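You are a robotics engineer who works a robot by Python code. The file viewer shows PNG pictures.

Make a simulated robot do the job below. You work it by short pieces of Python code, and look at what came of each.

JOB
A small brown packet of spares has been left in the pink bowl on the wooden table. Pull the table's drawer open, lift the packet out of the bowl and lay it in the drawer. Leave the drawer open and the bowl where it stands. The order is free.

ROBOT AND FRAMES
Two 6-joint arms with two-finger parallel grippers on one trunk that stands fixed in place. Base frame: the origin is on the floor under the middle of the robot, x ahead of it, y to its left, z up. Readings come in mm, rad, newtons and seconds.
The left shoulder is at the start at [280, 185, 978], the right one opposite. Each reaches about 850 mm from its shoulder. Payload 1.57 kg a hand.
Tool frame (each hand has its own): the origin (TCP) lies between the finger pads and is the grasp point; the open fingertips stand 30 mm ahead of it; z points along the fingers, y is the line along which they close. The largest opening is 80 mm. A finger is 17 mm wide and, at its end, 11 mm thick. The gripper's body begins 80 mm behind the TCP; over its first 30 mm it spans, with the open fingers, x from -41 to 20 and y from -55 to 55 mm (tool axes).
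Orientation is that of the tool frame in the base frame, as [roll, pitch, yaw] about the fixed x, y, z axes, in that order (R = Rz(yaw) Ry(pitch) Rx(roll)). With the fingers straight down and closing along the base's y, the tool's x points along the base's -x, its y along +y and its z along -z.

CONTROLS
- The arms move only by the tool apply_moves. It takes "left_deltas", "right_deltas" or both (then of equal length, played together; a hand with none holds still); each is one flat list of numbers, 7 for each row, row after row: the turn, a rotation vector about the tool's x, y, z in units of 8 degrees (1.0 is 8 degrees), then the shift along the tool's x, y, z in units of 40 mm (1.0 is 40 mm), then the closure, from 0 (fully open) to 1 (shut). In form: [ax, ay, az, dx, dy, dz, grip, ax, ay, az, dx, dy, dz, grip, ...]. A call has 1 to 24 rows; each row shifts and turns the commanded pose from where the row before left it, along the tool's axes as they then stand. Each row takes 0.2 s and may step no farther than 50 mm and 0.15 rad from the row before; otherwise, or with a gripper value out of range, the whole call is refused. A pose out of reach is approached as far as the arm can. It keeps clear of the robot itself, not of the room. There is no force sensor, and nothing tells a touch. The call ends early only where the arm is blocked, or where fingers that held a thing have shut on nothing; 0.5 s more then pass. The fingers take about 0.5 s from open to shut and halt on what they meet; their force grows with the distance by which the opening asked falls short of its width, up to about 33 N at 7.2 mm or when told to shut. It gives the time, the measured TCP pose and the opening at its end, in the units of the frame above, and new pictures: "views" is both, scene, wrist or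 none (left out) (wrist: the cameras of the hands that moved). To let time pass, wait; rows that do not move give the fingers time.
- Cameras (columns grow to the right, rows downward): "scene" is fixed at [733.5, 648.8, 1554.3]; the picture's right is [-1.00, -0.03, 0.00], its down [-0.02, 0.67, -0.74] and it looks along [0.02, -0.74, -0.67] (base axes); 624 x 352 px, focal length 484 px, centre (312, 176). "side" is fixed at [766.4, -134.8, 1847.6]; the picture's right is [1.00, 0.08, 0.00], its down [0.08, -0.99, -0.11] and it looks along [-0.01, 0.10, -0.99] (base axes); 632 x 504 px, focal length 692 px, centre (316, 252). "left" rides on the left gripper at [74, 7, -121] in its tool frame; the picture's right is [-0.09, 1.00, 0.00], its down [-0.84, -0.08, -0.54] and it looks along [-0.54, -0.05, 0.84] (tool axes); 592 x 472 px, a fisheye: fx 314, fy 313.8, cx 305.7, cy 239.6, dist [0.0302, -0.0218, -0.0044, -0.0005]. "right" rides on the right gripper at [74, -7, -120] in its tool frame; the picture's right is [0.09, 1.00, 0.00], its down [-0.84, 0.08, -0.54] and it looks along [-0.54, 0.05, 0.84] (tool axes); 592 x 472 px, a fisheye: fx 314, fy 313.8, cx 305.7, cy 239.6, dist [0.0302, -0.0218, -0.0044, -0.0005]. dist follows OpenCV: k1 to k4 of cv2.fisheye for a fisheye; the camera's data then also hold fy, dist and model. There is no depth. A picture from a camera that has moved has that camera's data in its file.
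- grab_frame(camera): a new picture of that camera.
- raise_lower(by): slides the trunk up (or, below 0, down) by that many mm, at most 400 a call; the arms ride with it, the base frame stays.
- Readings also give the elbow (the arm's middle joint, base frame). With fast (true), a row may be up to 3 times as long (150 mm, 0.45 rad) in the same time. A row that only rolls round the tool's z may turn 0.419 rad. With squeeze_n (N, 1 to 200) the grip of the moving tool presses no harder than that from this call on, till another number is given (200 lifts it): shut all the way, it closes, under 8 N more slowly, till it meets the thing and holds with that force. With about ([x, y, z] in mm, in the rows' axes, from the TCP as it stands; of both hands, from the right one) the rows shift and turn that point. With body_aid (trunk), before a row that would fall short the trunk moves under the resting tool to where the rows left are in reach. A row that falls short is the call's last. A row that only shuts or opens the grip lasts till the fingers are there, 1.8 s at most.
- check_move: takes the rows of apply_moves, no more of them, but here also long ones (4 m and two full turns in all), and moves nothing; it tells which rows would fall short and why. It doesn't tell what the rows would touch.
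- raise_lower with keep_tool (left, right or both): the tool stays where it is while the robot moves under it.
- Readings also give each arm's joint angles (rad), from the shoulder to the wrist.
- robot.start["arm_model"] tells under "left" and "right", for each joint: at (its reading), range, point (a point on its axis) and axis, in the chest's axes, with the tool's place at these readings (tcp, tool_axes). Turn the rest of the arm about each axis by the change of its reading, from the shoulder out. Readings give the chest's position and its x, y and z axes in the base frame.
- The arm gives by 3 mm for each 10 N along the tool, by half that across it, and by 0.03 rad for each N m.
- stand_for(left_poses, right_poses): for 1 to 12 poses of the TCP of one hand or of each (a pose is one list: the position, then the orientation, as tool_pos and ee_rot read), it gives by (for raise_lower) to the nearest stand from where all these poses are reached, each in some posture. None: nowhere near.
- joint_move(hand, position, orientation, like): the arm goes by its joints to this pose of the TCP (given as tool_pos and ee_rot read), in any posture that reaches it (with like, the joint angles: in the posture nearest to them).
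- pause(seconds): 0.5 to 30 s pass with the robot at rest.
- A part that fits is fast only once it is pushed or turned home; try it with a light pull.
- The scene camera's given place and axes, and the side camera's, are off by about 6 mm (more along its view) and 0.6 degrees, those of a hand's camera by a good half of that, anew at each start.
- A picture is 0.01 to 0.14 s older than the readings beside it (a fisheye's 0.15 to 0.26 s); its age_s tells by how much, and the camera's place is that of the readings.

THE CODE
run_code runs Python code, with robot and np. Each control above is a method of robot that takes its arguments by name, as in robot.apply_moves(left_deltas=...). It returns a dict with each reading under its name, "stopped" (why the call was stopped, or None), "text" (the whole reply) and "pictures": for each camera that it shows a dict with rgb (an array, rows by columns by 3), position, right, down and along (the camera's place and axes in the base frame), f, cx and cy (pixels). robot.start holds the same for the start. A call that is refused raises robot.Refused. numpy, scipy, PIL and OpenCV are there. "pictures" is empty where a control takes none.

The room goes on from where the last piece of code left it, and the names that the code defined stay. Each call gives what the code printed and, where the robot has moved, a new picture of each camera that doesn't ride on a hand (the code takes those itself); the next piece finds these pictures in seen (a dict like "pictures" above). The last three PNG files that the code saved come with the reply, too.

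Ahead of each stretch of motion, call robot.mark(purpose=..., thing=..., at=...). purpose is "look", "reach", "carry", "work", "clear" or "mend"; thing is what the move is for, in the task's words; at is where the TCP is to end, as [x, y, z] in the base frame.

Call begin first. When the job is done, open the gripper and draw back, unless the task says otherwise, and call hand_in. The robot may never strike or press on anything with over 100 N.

Request:
begin()

```text
The code runs in /workdir/runs/start0.
t: 0.0
left_tool_pos: [579.0, 174.4, 1089.8]
left_ee_rot: [3.14, -0.002, -3.141]
left_opening: 79.8
left_joint angles: [-0.031, -0.091, 0.0, 1.761, 0.0, 1.471, 0.031]
left_elbow: [285.8, 183.3, 1308.7]
right_tool_pos: [560.9, -237.9, 1089.1]
right_ee_rot: [3.141, 0.0, -3.14]
right_opening: 79.8
right_joint angles: [0.182, -0.131, 0.0, 1.801, 0.0, 1.471, -0.182]
right_elbow: [272.6, -185.4, 1308.9]
trunk travel left (down, up): [-573.0, 417.0]
chest position: [280.0, -0.3, 977.3]
chest axes: [[1.0, -0.0004, -0.0001], [0.0004, 1.0, 0.0], [0.0001, 0.0, 1.0]]
at 0 s; pictures: scene, side
```

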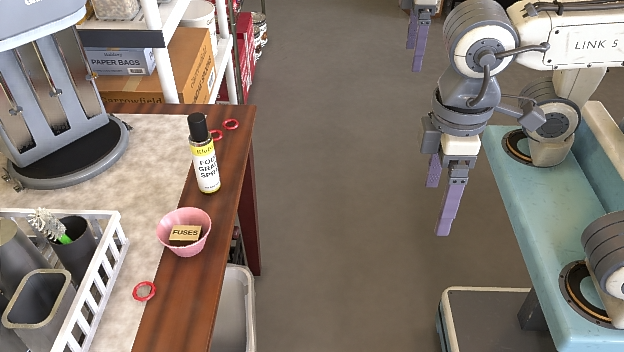

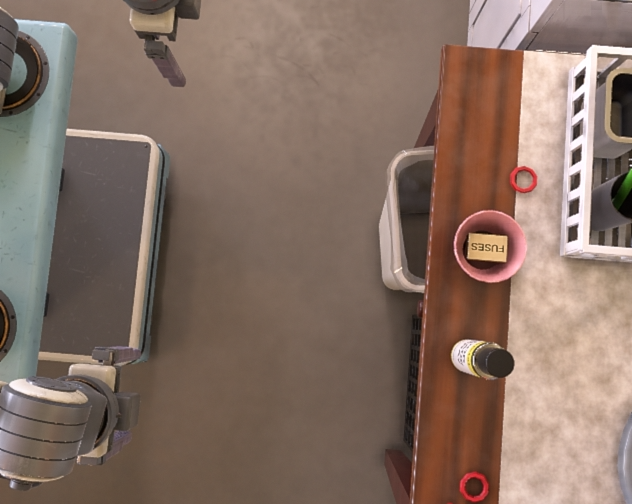

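```python
from PIL import Image
import json
print(robot.start.keys())
print(robot.start['arm_model'])
P={}
for c in ['scene','side','left','right']:
    r=robot.grab_frame(camera=c)
    p=r['pictures'][c]; P[c]=p
    print(c,{k:v for k,v in p.items() if k!='rgb'})
    Image.fromarray(p['rgb']).resize((p['rgb'].shape[1]*2,p['rgb'].shape[0]*2),Image.LANCZOS).save(c+'0.png')
import os; print(os.getcwd())
```

```text
dict_keys(['stopped', 'text', 't', 'left_tool_pos', 'left_ee_rot', 'left_opening', 'left_joint angles', 'left_elbow', 'right_tool_pos', 'right_ee_rot', 'right_opening', 'right_joint angles', 'right_elbow', 'trunk travel left (down, up)', 'chest position', 'chest axes', 'pictures', 'arm_model'])
{'left': {'at': [-0.03142, -0.09076, 0.0, 1.76191, 0.0, 1.47061, 0.03107], 'range': [[-1.95477, 1.95477], [-0.31416, 2.70526], [0.0, 0.0], [0.03491, 2.56563], [-2.86234, 2.86234], [-2.00713, 2.00713], [-3.00197, 3.00197]], 'point': [[-0.1, 185.0, -99.9], [-0.1, 185.0, 0.1], [-9.0, 185.3, 98.3], [5.4, 184.8, 330.6], [101.7, 181.8, 356.6], [298.8, 175.6, 336.7], [298.8, 175.6, 266.7]], 'axis': [[-0.0001, 0.0, 1.0], [0.0315, 0.9995, 0.0], [0.0, 0.0, 0.0], [0.0315, 0.9995, 0.0], [-0.9945, 0.0313, 0.1], [0.0315, 0.9995, 0.0], [0.0, 0.0, 1.0]], 'slides': [False, False, False, False, False, False, False], 'tcp': [298.8, 175.6, 111.7], 'tool_axes': [[-1.0, 0.0004, 0.0], [0.0004, 1.0, 0.0], [0.0, 0.0, -1.0]]}, 'right': {'at': [0.18186, -0.13142, 0.0, 1.80188, 0.0, 1.47114, -0.18151], 'range': [[-1.95477, 1.95477], [-0.31416, 2.70526], [0.0, 0.0], [0.03491, 2.56563], [-2.86234, 2.86234], [-2.00713, 2.00713], [-3.00197, 3.00197]], 'point': [[-0.1, -185.0, -99.9], [-0.1, -185.0, 0.1], [-12.8, -182.7, 97.8], [-7.8, -183.6, 330.5], [86.9, -201.0, 356.6], [280.8, -236.6, 336.9], [280.8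, -236.6, 266.9]], 'axis': [[0.0001, 0.0, -1.0], [0.1808, 0.9835, 0.0], [0.0, 0.0, 0.0], [0.1808, 0.9835, 0.0], [0.9787, -0.1799, -0.0994], [0.1808, 0.9835, 0.0], [0.0001, -0.0001, -1.0]], 'slides': [False, False, False, False, False, False, False], 'tcp': [280.8, -236.6, 111.9], 'tool_axes': [[-1.0, 0.0003, -0.0001], [0.0003, 1.0, -0.0001], [0.0001, -0.0001, -1.0]]}}
scene {'position': array([ 733.5,  648.8, 1554.3]), 'right': array([-0.9996, -0.0295,  0.    ]), 'down': array([-0.0199,  0.6746, -0.738 ]), 'along': array([ 0.0218, -0.7376, -0.6749]), 'f': 483.6, 'cx': 312.0, 'cy': 176.0, 'age_s': 0.026}
side {'position': array([ 766.4, -134.8, 1847.6]), 'right': array([0.9967, 0.0815, 0.    ]), 'down': array([ 0.081 , -0.9911, -0.1052]), 'along': array([-0.0086,  0.1049, -0.9944]), 'f': 692.4, 'cx': 316.0, 'cy': 252.0, 'age_s': 0.033}
left {'position': array([ 504.8,  182.6, 1210.8]), 'right': array([ 9.310e-02,  9.957e-01, -1.000e-04]), 'down': array([ 0.8368, -0.0782,  0.5418]), 'along': array([ 0.5395, -0.0505, -0.8404]), 'f': 314.0, 'cx': 305.7, 'cy': 239.6, 'fy': 313.8, 'dist': array([ 0.0302, -0.0218, -0.0044, -0.0005]), 'model': 'fisheye', 'age_s': 0.222}
right {'position': array([ 488. , -244.4, 1210.6]), 'right': array([-0.092 ,  0.9957, -0.    ]), 'down': array([0.8369, 0.0773, 0.5419]), 'along': array([ 0.5395,  0.0499, -0.8405]), 'f': 314.0, 'cx': 305.7, 'cy': 239.6, 'fy': 313.8, 'dist': array([ 0.0302, -0.0218, -0.0044, -0.0005]), 'model': 'fisheye', 'age_s': 0.242}
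/workdir/runs/start0
at 0 s; pictures: side0.png, left0.png, right0.png
```

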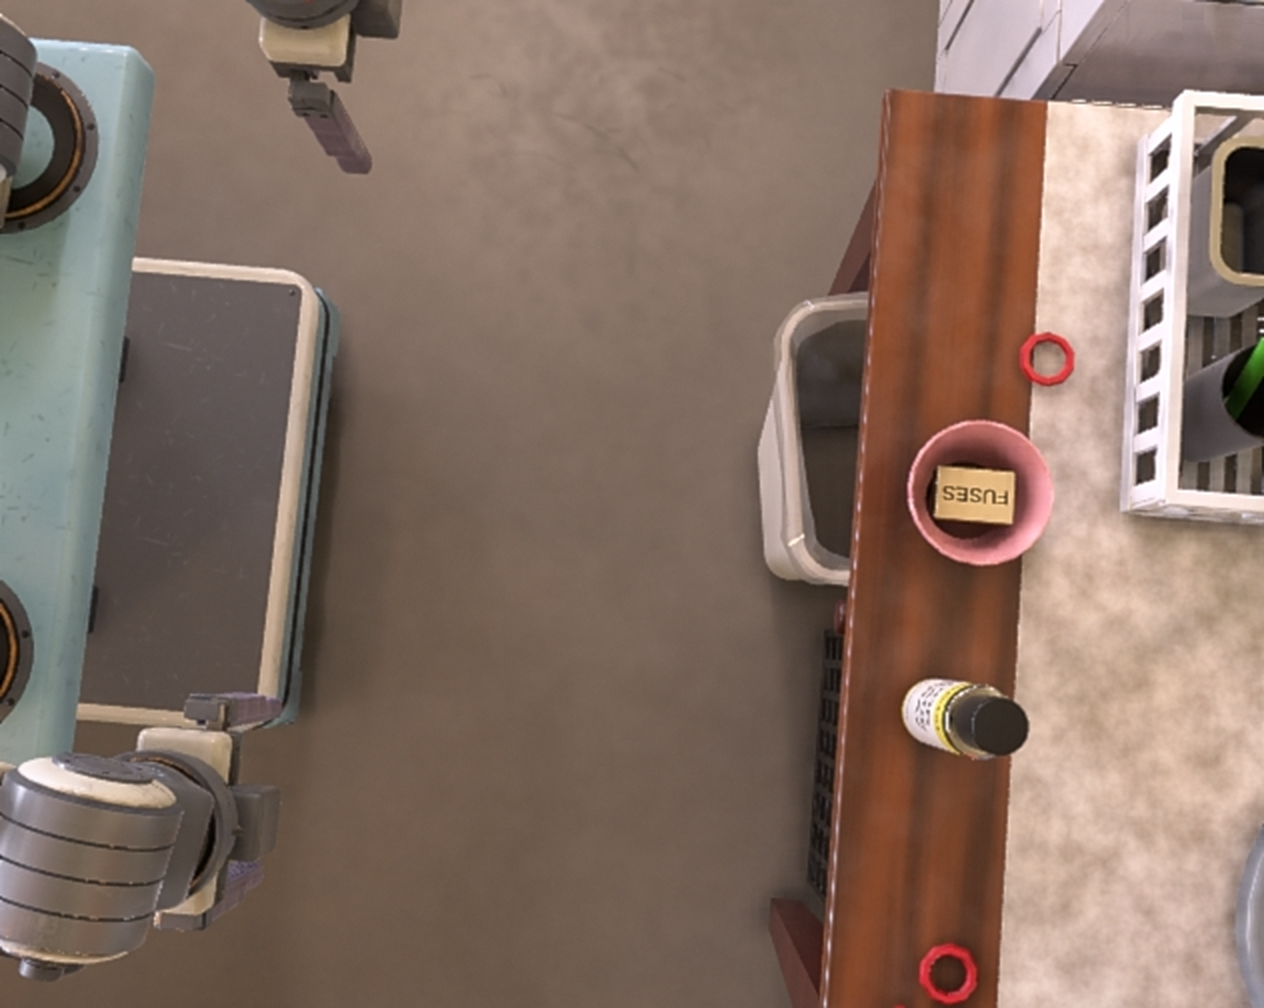

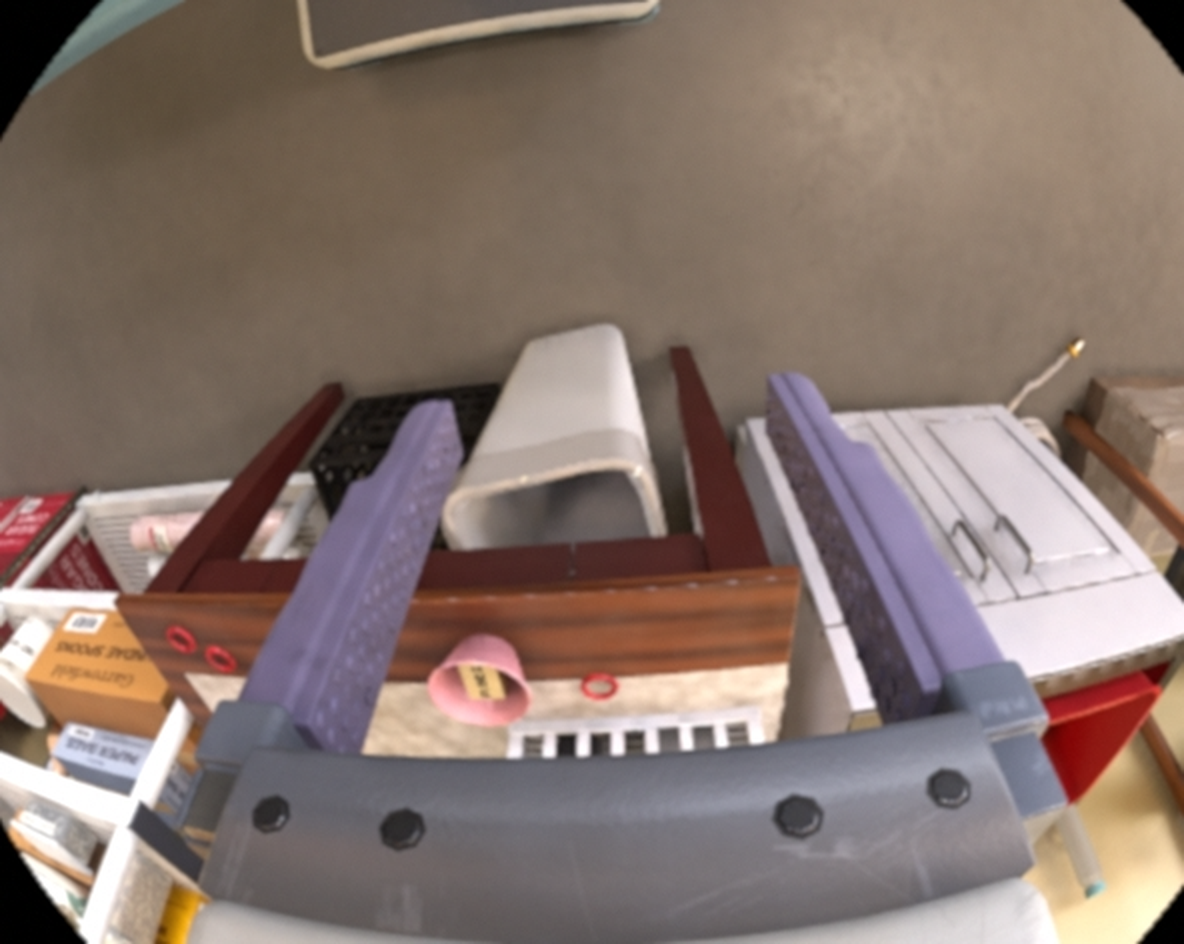

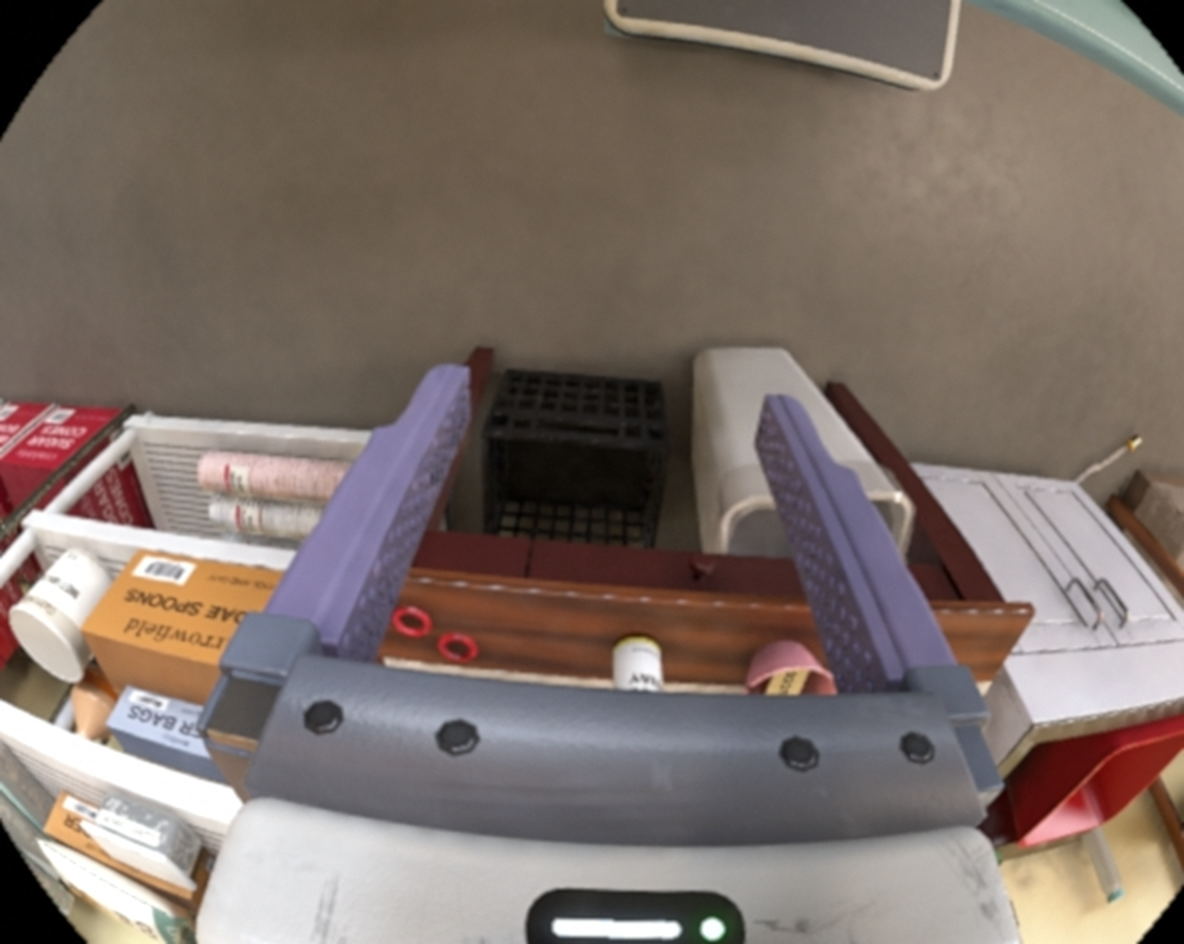

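```python
import cv2
from scipy.spatial.transform import Rotation as Rot
def crop(p,box,s,name,gain=1.0):
    im=np.clip(p['rgb'].astype(float)/255,0,1)**(1/gain)*255
    im=Image.fromarray(im.astype(np.uint8)).crop(box)
    im=im.resize((im.width*s,im.height*s),Image.BICUBIC); im.save(name)
def ray(p,u,v):
    if p.get('model')=='fisheye':
        K=np.array([[p['f'],0,p['cx']],[0,p['fy'],p['cy']],[0,0,1]])
        xd=(u-p['cx'])/p['f']; yd=(v-p['cy'])/p['fy']; td=np.hypot(xd,yd); k=p['dist']; t=td
        for i in range(30):
            t=td/(1+k[0]*t**2+k[1]*t**4+k[2]*t**6+k[3]*t**8)
        d=np.array([np.sin(t)*xd/td,np.sin(t)*yd/td,np.cos(t)])
    else:
        d=np.array([(u-p['cx'])/p['f'],(v-p['cy'])/p['f'],1])
    d=d[0]*np.array(p['right'])+d[1]*np.array(p['down'])+d[2]*np.array(p['along'])
    return np.array(p['position']),d/np.linalg.norm(d)
def proj(p,X):
    d=np.array(X)-p['position']; c=np.array([d@p['right'],d@p['down'],d@p['along']])
    if p.get('model')=='fisheye':
        r=np.hypot(c[0],c[1]); t=np.arctan2(r,c[2]);k=p['dist']
        td=t*(1+k[0]*t**2+k[1]*t**4+k[2]*t**6+k[3]*t**8)
        return np.array([p['cx']+p['f']*td*c[0]/r,p['cy']+p['fy']*td*c[1]/r])
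    return np.array([p['cx']+p['f']*c[0]/c[2],p['cy']+p['f']*c[1]/c[2]])
def tri(*obs):
    A=np.zeros((3,3));b=np.zeros(3);R=[ray(*o) for o in obs]
    for o,d in R:
        M=np.eye(3)-np.outer(d,d);A+=M;b+=M@o
    X=np.linalg.solve(A,b)
    return X.round(1),[round(float(np.linalg.norm(np.cross(X-o,d))),1) for o,d in R]
def onz(p,u,v,z):
    o,d=ray(p,u,v); return (o+d*(z-o[2])/d[2]).round(1)
crop(P['scene'],(130,170,280,310),7,'a.png',1.3)
crop(P['side'],(400,190,550,340),7,'b.png',1.3)
crop(P['right'],(240,240,440,360),6,'c.png',1.6)
```

```text
at 0 s; pictures: a.png, b.png, c.png
```

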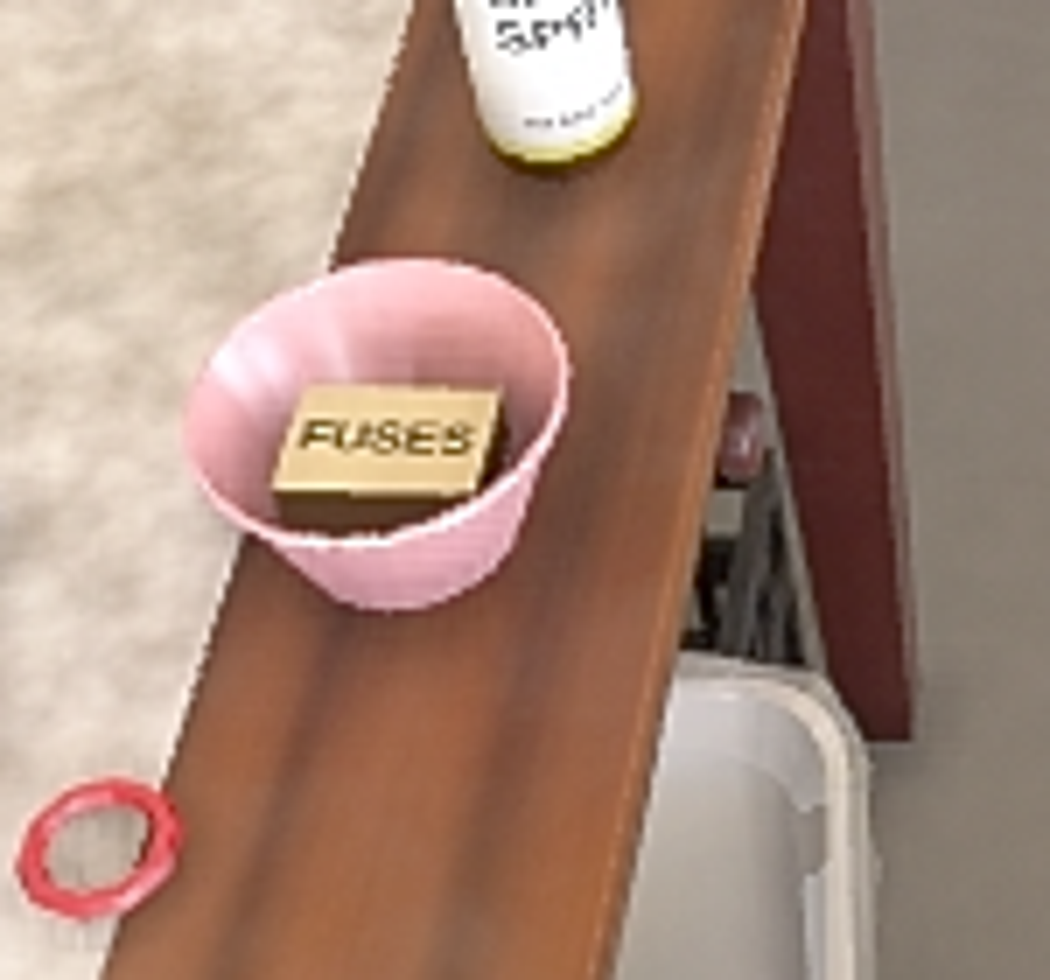

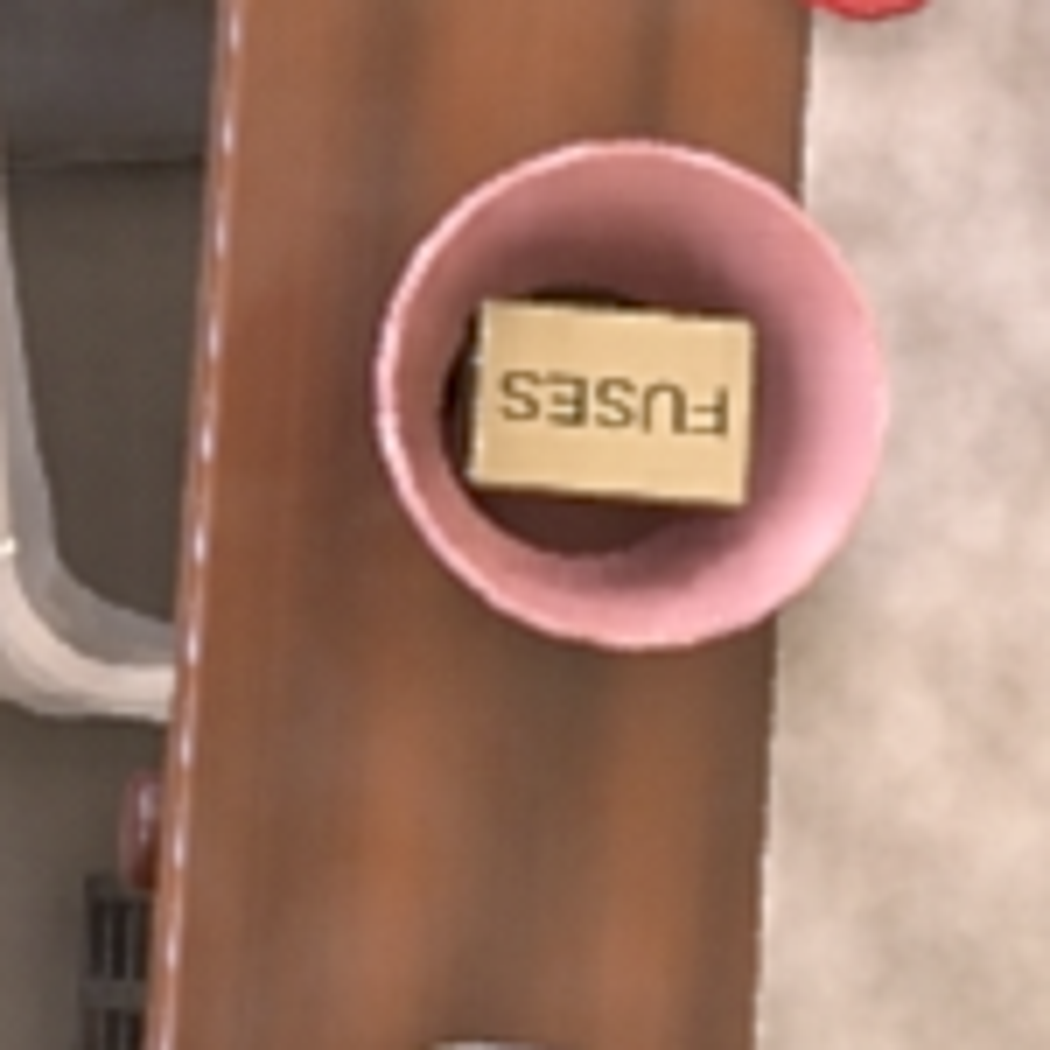

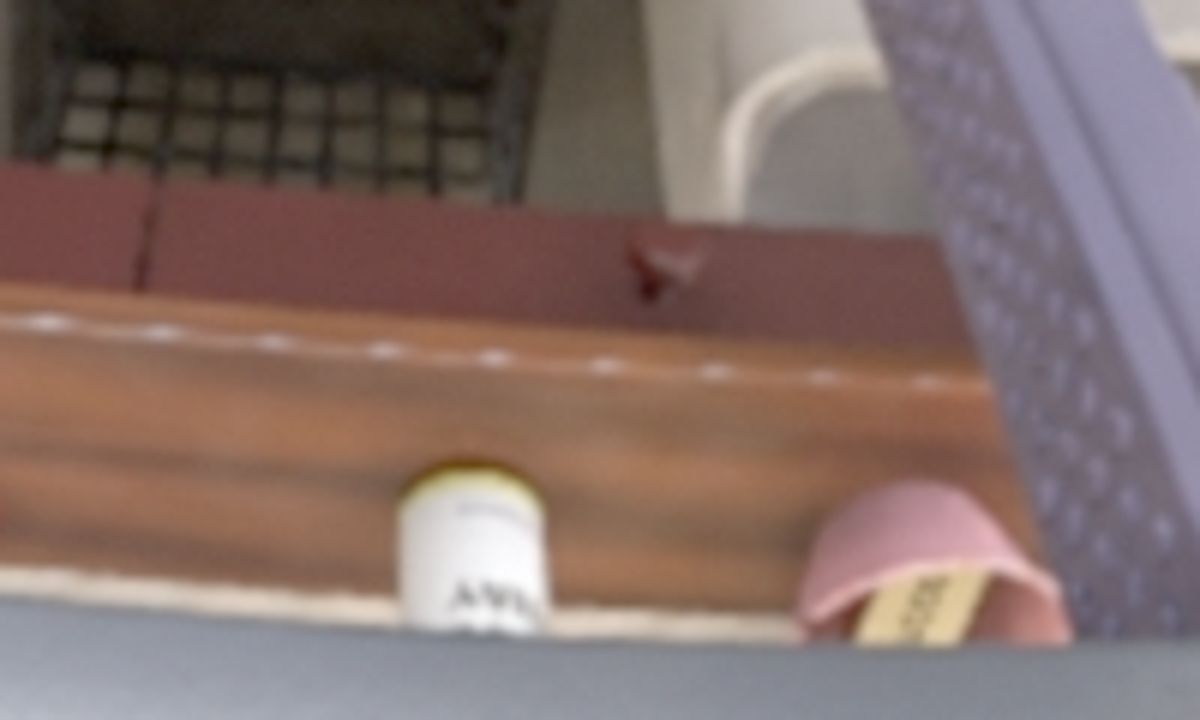

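```python
sc=lambda x,y:(P['scene'],130+x/7,170+y/7)
sd=lambda x,y:(P['side'],400+x/7,190+y/7)
rt=lambda x,y:(P['right'],240+x/6,240+y/6)
print('packet corners')
print(tri(sc(309,384),sd(744,505)))
print(tri(sc(502,391),sd(473,484)))
print(tri(sc(474,497),sd(484,300)))
print(tri(sc(273,490),sd(754,320)))
print('ring',tri(sc(100,848),(P['side'],523.5,179.5)), tri(sc(100,848),(P['side'],523.5,179.5),(P['left'],300,343)))
print('knob',tri(sc(742,436),sd(142,830)),tri(sc(742,436),sd(142,830),rt(668,258)),tri(sd(142,830),rt(668,258)))
print('table corner',tri((P['side'],444,45),(P['left'],399,284.5),(P['right'],516,304)))
print('ring2',tri((P['side'],474,486.5),(P['scene'],216,135),(P['left'],110,329.5),(P['right'],229,323.5)))
crop(P['left'],(190,240,410,380),6,'a.png',1.6)
crop(P['right'],(320,265,380,305),16,'b.png',1.8)
crop(P['scene'],(150,80,300,352),4,'c.png',1.3)
```

```text
packet corners
(array([1043.5,  -16.7,  800.2]), [3.1, 3.1])
(array([985.4, -16.6, 798.9]), [2.6, 2.6])
(array([985.5,  23.9, 798.6]), [2.6, 2.6])
(array([1043.9,   24. ,  799.9]), [2.8, 2.8])
ring (array([1074.4,  121.7,  763.4]), [2.5, 2.5]) (array([1074.9,  119.3,  759.2]), [1.4, 4.7, 3.6])
knob (array([935.4, -93.2, 691.7]), [1.7, 1.7]) (array([936.1, -97.8, 682.2]), [2.8, 5.5, 4.0]) (array([941.2, -95.2, 670.6]), [3.0, 3.0])
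table corner (array([942.3, 341.2, 731.2]), [6.1, 4.5, 1.8])
ring2 (array([1019.2, -364.5,  761.5]), [9.1, 5.0, 3.9, 8.3])
at 0 s; pictures: a.png, b.png, c.png
```

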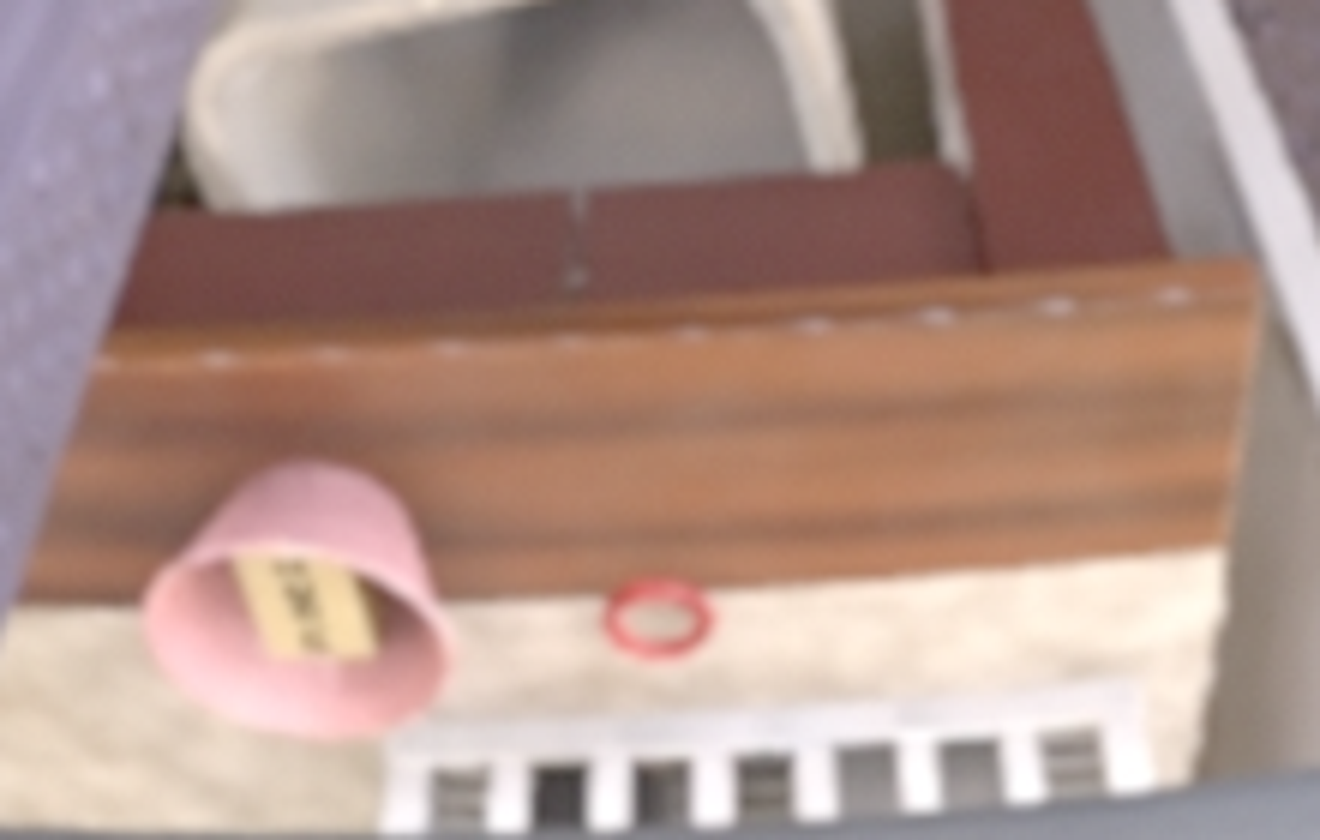

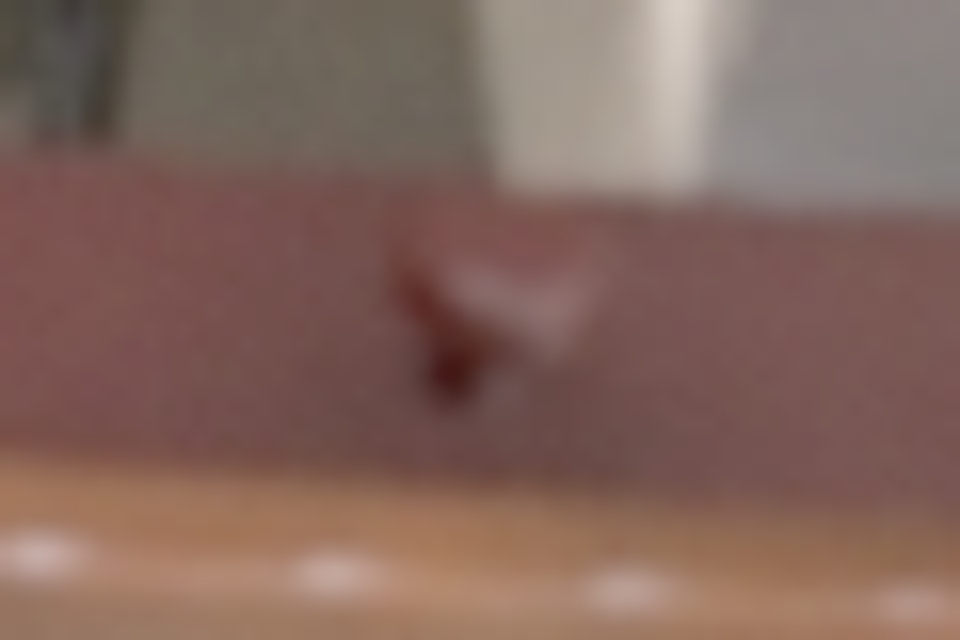

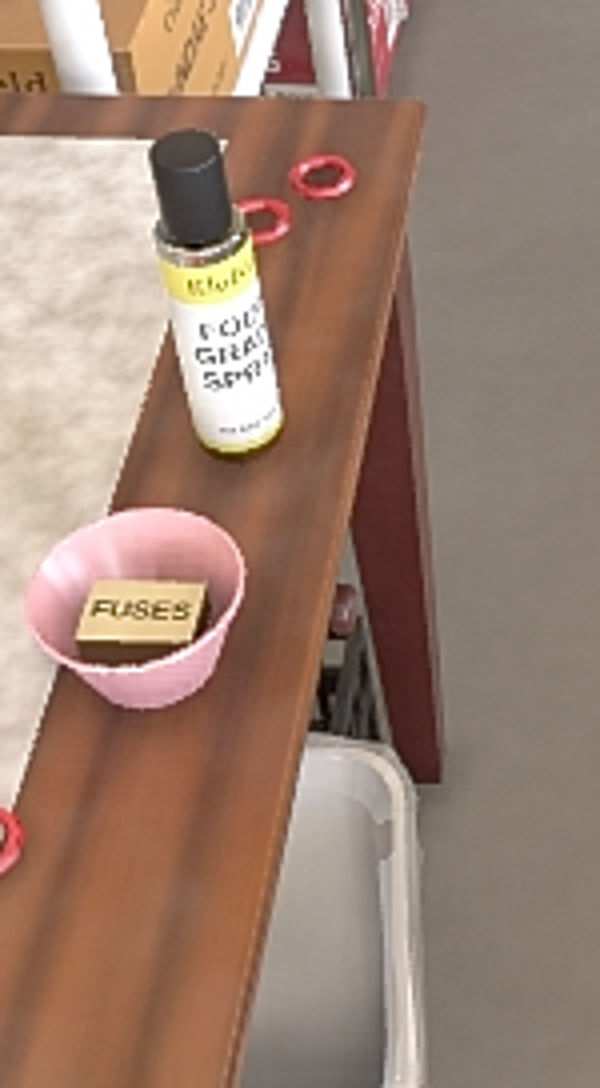

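```python
zt=757
print('edge side',onz(*sd(232,20),zt),onz(*sd(170,980),zt),onz(P['side'],444,47,zt),onz(P['side'],412.5,500,zt))
print('edge scene',onz(P['scene'],150+425/4,80+101/4,zt),onz(*sc(800,0),zt),onz(*sc(600,975),zt))
print('edge right',onz(*rt(45,323),zt),onz(*rt(925,382),zt))
lf=lambda x,y:(P['left'],190+x/6,240+y/6)
print('edge left',onz(*lf(215,358),zt),onz(*lf(1175,296),zt),onz(*lf(1255,290),zt))
def onx(p,u,v,x):
    o,d=ray(p,u,v); return (o+d*(x-o[0])/d[0]).round(1)
print('drawer gaps',onx(*rt(157,175),965),onx(*rt(141,290),965),onx(*lf(580,190),965),onx(*lf(575,295),965))
# bowl rim fit
from scipy.optimize import least_squares
rs=[sd(*a) for a in [(378,380),(420,245),(520,166),(635,141),(760,175),(850,260),(888,395),(850,530),(770,612),(640,651),(510,618),(415,525)]]
rc=[sc(*a) for a in [(183,430),(215,350),(300,285),(420,258),(510,280),(568,370),(545,440),(480,505),(400,538),(330,545),(250,530),(200,485)]]
def res(p):
    return [np.linalg.norm(onz2(*o,p[2])[:2]-p[:2])-p[3] for o in rs+rc]
def onz2(p,u,v,z):
    o,d=ray(p,u,v); return (o+d*(z-o[2])/d[2])
s=least_squares(res,[1014,4,820,53]);print('rim',s.x,np.round(s.fun,1))
for rr in (rs,rc):
    s2=least_squares(lambda p:[np.linalg.norm(onz2(*o,s.x[2])[:2]-p[:2])-p[2] for o in rr],[1014,4,53]);print(s2.x)
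print('packet side',[onz(*sd(*a),799.4) for a in [(744,505),(473,484),(484,300),(754,320)]])
print('packet scene',[onz(*sc(*a),799.4) for a in [(309,384),(502,391),(474,497),(273,490)]])
fl=[sd(*a) for a in [(441,410),(455,345),(560,288),(620,298),(470,505),(520,545),(580,556),(640,540),(690,508)]]
s2=least_squares(lambda p:[np.linalg.norm(onz2(*o,765)[:2]-p[:2])-p[2] for o in fl],[1014,4,33]);print('floor',s2.x)
print('bin',tri((P['side'],398,270),sc(770,680),rt(760,90)))
AM=robot.start['arm_model']
def fk(h,q,cz=977.3,allp=False):
    m=AM[h];R=np.eye(3);t=np.zeros(3);pts=[]
    for i in range(7):
        a=np.array(m['axis'][i]);p=np.array(m['point'][i])
        pts.append(R@p+t)
        if np.linalg.norm(a)<.5: continue
        Ri=Rot.from_rotvec(a/np.linalg.norm(a)*(q[i]-m['at'][i])).as_matrix()
        t=t+R@(p-Ri@p);R=R@Ri
    c=np.array([280,-0.3,cz])
    out=(R@np.array(m['tcp'])+t+c,R@np.array(m['tool_axes']).T)
    return out+(np.array(pts)+c,) if allp else out
def ik(h,p,R,q0,cz=977.3):
    idx=[0,1,3,4,5,6];rg=np.array(AM[h]['range'])[idx]
    def f(x):
        q=np.zeros(7);q[idx]=x;pp,RR=fk(h,q,cz)
        return np.r_[pp-p,200*Rot.from_matrix(RR@R.T).as_rotvec()]
    s=least_squares(f,np.clip(np.array(q0)[idx],rg[:,0]+1e-3,rg[:,1]-1e-3),bounds=(rg[:,0],rg[:,1]))
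    q=np.zeros(7);q[idx]=s.x
    return q,np.linalg.norm(s.fun)
R0=np.diag([-1.,1,-1])
def Rt(tilt,yaw=0,roll=0):
    return Rot.from_euler('z',yaw,degrees=True).as_matrix()@Rot.from_euler('y',-tilt,degrees=True).as_matrix()@R0@Rot.from_euler('z',roll,degrees=True).as_matrix()
rpy=lambda R:[float(a) for a in Rot.from_matrix(R).as_euler('xyz')]
for tilt in (60,70,80):
  for x in (850,930,800,680):
    q,e=ik('right',np.array([x,-95,690]),Rt(tilt),[0,1,0,1.6,0,-.7,0]);print(tilt,x,q.round(2),round(e,1))
for tilt in (30,33,35,37,40,45):
    R=Rt(tilt);p=np.array([1022,4,780])-30*R[:,2]
    q,e=ik('left',p,R,[0,1,0,.8,0,.7,0]);print(tilt,p.round(),q.round(2),round(e,1),robot.stand_for(left_poses=[list(map(float,p))+rpy(R)])['text'])
```

```text
edge side [935.8  90.3 757. ] [ 935.9 -128.3  757. ] [938.1 333.3 757. ] [ 934.8 -387.1  757. ]
edge scene [ 930.3 -522.5  757. ] [ 927.5 -239.6  757. ] [929.  153.3 757. ]
edge right [ 916.9 -320.3  757. ] [919.4 -20.8 757. ]
edge left [925.8 -20.  757. ] [927.4 302.1 757. ] [928.2 329.6 757. ]
drawer gaps [ 965.  -296.6  613.8] [ 965.  -295.7  683.7] [965.   94.1 628. ] [965.   95.3 690.5]
rim [1014.60468784    3.48124876  817.63271591   54.82933291] [-2.8 -1.6 -1.4  0.1  1.8  2.8  2.2  1.3  0.9  0.2 -0.8 -2.  -2.6 -2.8
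 -1.6  1.   2.3  2.2  1.2  1.4  0.7 -0.2 -0.3 -2.1]
[1016.97908106    3.80673218   54.83643312]
[1012.21436392    3.16189368   54.82148653]
packet side [array([1046.9,  -16.1,  799.4]), array([988. , -16.3, 799.4]), array([988. ,  24.1, 799.4]), array([1046.9,   24.5,  799.4])]
packet scene [array([1040.5,  -17. ,  799.4]), array([982.5, -16. , 799.4]), array([982.5,  24.7, 799.4]), array([1041. ,   23.8,  799.4])]
floor [1017.31772609    3.47136451   30.65655584]
bin (array([913. , -44. , 610.1]), [21.0, 15.2, 16.4])
60 850 [-0.24  1.13  0.    1.88  0.26 -0.92 -0.04] 0.0
60 930 [-0.2   1.22  0.    1.54  0.28 -0.67 -0.12] 0.0
60 800 [-0.27  1.1   0.    2.07  0.27 -1.07  0.01] 0.0
60 680 [-0.41  1.14  0.    2.43  0.36 -1.45  0.17] 0.0
70 850 [-0.25  1.22  0.    1.87  0.25 -1.18 -0.01] 0.0
70 930 [-0.2   1.29  0.    1.54  0.24 -0.92 -0.08] 0.0
70 800 [-0.28  1.21  0.    2.05  0.27 -1.33  0.03] 0.0
70 680 [-0.45  1.28  0.    2.39  0.42 -1.7   0.22] 0.0
80 850 [-0.25  1.33  0.    1.82  0.25 -1.41  0.  ] 0.0
80 930 [-0.21  1.39  0.    1.5   0.22 -1.15 -0.06] 0.0
80 800 [-0.29  1.33  0.    1.99  0.29 -1.56  0.05] 0.0
80 680 [-0.47  1.42  0.    2.3   0.49 -1.91  0.27] 0.0
30 [1007.    4.  806.] [-0.28  1.43  0.    0.23 -0.17  0.94  0.34] 12.0 by: None
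33 [1006.    4.  805.] [-0.29  1.44  0.    0.23 -0.2   0.91  0.37] 4.1 by: None
35 [1005.    4.  805.] [-0.29  1.38  0.    0.36 -0.23  0.82  0.4 ] 0.0 by: None
37 [1004.    4.  804.] [-0.3   1.3   0.    0.56 -0.28  0.68  0.46] 0.0 by: None
40 [1003.    4.  803.] [-0.3   1.24  0.    0.72 -0.38  0.54  0.56] 0.0 by: None
45 [1001.    4.  801.] [-0.31  1.18  0.    0.89 -0.63  0.38  0.82] 0.0 by: 0.0
at 0 s; pictures: scene, side
```

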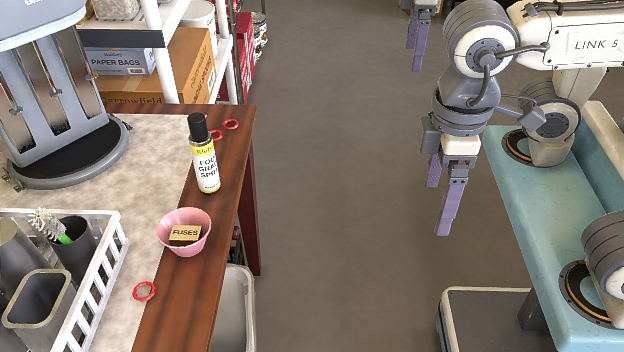

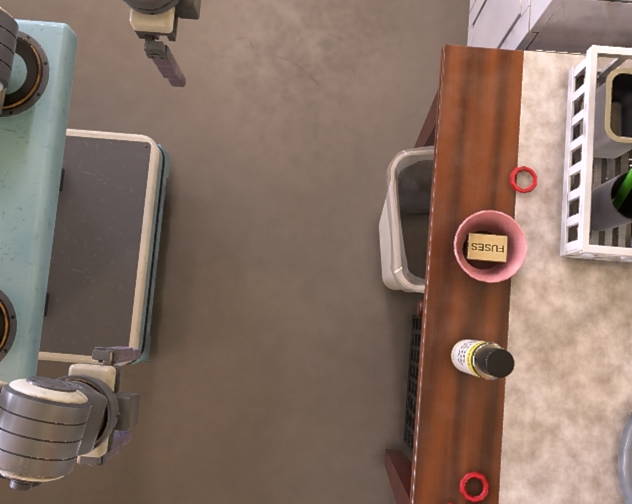

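```python
def pose(r,h): return np.array(r[h+'_tool_pos'],float),Rot.from_euler('xyz',r[h+'_ee_rot']).as_matrix()
def rows(p,R,path):
    out=[]
    for p2,R2,g in path:
        out+=list(np.degrees(Rot.from_matrix(R.T@R2).as_rotvec())/8)+list(R.T@(p2-p)/40)+[g]
        p,R=p2,R2
    return [float(a) for a in out]
pl,Rl=pose(robot.start,'left')
for tilt in (35,37,39,41,43,45):
    R=Rt(tilt);p=np.array([1022,4,780])-30*R[:,2]
    r=robot.check_move(left_deltas=rows(pl,Rl,[(p+np.array([-40,0,80]),R,0.3),(p,R,0.3)]))
    print(tilt,r['text'])
```

```text
35 every row is in reach
37 every row is in reach
39 every row is in reach
41 every row is in reach
43 every row is in reach
45 every row is in reach
at 0 s; pictures: scene, side
```

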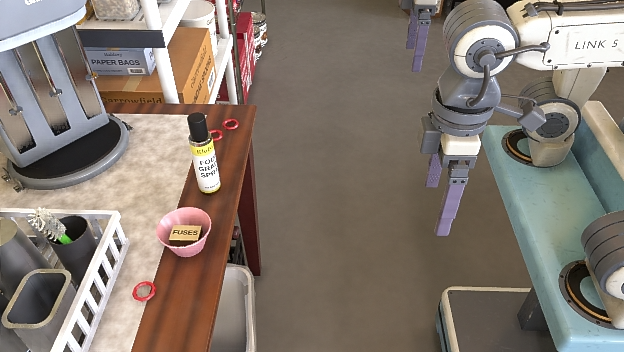

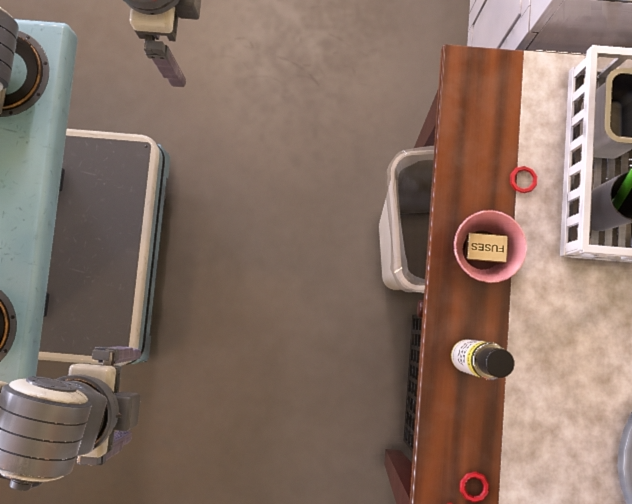

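```python
Rk=Rt(72)
pre=np.array([845.,-97,708])
q,e=ik('right',pre,Rk,[0,1,0,1.6,0,-.7,0]);print(q,e)
robot.mark(purpose='reach',thing="the table's drawer knob",at=pre.tolist())
r=robot.joint_move(hand='right',position=pre.tolist(),orientation=rpy(Rk),like=q.tolist())
print(r['text'])
def shot(c,name=None,s=2,gain=1.2):
    p=robot.grab_frame(camera=c)['pictures'][c]
    if name: crop(p,(0,0,p['rgb'].shape[1],p['rgb'].shape[0]),s,name,gain)
    return p
R1=shot('right','a.png')
print({k:v for k,v in R1.items() if k!='rgb'})
```

```text
[-0.24616372  1.18627405  0.          1.92588161  0.24858765 -1.22797113
 -0.0075775 ] 4.588204628923121e-14
t: 4.1
left_tool_pos: [579.2, 174.4, 1089.7]
left_ee_rot: [3.14, -0.002, -3.141]
left_opening: 79.8
left_joint angles: [-0.031, -0.091, 0.0, 1.761, 0.0, 1.47, 0.031]
left_elbow: [285.8, 183.3, 1308.7]
right_tool_pos: [846.1, -96.9, 707.0]
right_ee_rot: [3.137, 1.257, 3.137]
right_opening: 79.8
right_joint angles: [-0.246, 1.19, 0.0, 1.923, 0.248, -1.229, -0.005]
right_elbow: [588.9, -108.0, 1069.2]
trunk travel left (down, up): [-573.0, 417.0]
chest position: [280.0, -0.2, 977.2]
chest axes: [[1.0, 0.0, -0.0001], [0.0, 1.0, 0.0], [0.0001, 0.0, 1.0]]
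{'position': array([ 706.2, -104.4,  675.4]), 'right': array([-0.0277,  0.996 , -0.0852]), 'down': array([-0.2556,  0.0753,  0.9638]), 'along': array([0.9664, 0.0486, 0.2524]), 'f': 314.0, 'cx': 305.7, 'cy': 239.6, 'fy': 313.8, 'dist': array([ 0.0302, -0.0218, -0.0044, -0.0005]), 'model': 'fisheye', 'age_s': 0.239}
at 4 s; pictures: scene, side, a.png
```

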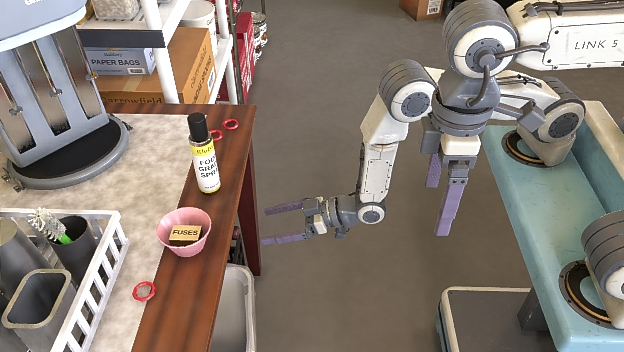

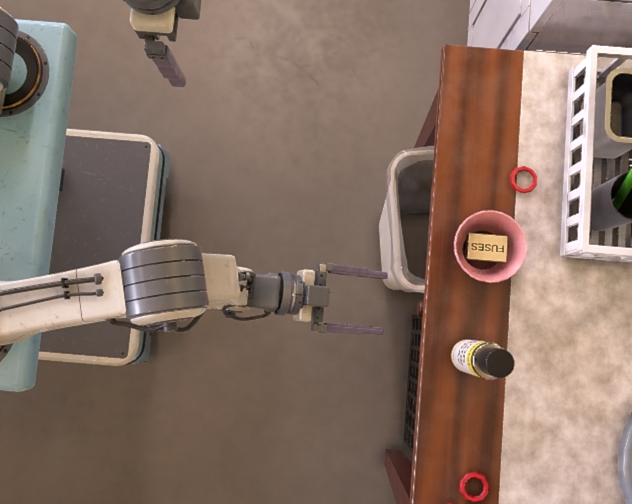

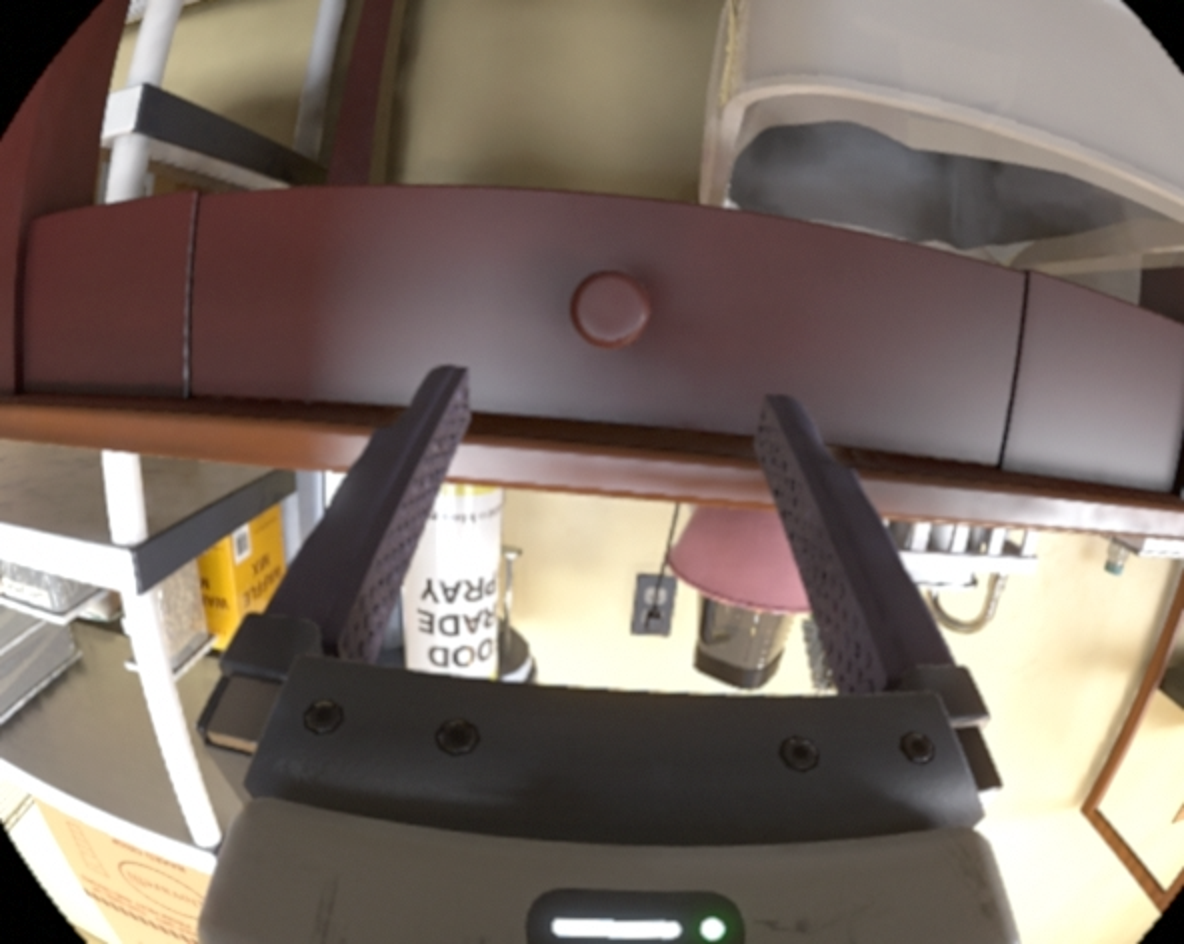

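```python
h=lambda x,y:(R1,x/2,y/2)
print('knob',tri(h(610.5,309),rt(668,258)),tri(h(610.5,309),sd(142,830)),tri(h(610.5,309),sc(742,436)))
print('gap R bottom',tri(h(197,193),rt(157,175)))
print('gap L bottom',tri(h(1027,271),lf(580,190)))
for x in (955,965):
    print([onx(*h(*a),x) for a in [(197,193),(187,397),(1027,271),(1001,467)]])
print('knob size',onx(*h(571,309),935),onx(*h(650,309),935))
pr,Rr=pose(r,'right')
for sy in (-1,1):
    X=pr+Rr@np.array([0,sy*45,30])
    print(X.round(1),proj(seen['side'],X),proj(seen['scene'],X),2*proj(R1,X), 2*proj(R1,pr+Rr@np.array([0,sy*40,30])))
crop(seen['side'],(290,250,440,350),8,'a.png',1.4)
crop(seen['scene'],(220,185,350,260),9,'b.png',1.4)
S1=dict(seen)
```

```text
knob (array([941. , -98.5, 672. ]), [0.0, 0.0]) (array([940.1, -95.4, 672.1]), [3.1, 3.1]) (array([ 936.8, -101.9,  675. ]), [4.4, 4.4])
gap R bottom (array([ 961.7, -294.1,  621.2]), [2.9, 2.9])
gap L bottom (array([964.1,  95.4, 626.3]), [2.2, 2.2])
[array([ 955. , -285.9,  624.1]), array([ 955. , -287.7,  716.9]), array([955. ,  90.6, 626.6]), array([955. ,  91.8, 720. ])]
[array([ 965. , -293.2,  622. ]), array([ 965. , -295.1,  718.5]), array([965. ,  98.4, 624.6]), array([965. ,  99.7, 721.8])]
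knob size [ 935.  -112.8  673.3] [935.  -84.4 670.8]
[ 874.6 -141.9  697.7] [381.06114218 334.93711071] [263.09994195 215.86091448] [450.23131454 389.68077468] [468.07282854 390.81686762]
[874.6 -51.9 697.8] [384.95881452 280.60587501] [258.96127532 244.9741221 ] [775.30892621 416.47498795] [758.26367052 414.74928155]
at 4 s; pictures: a.png, b.png
```

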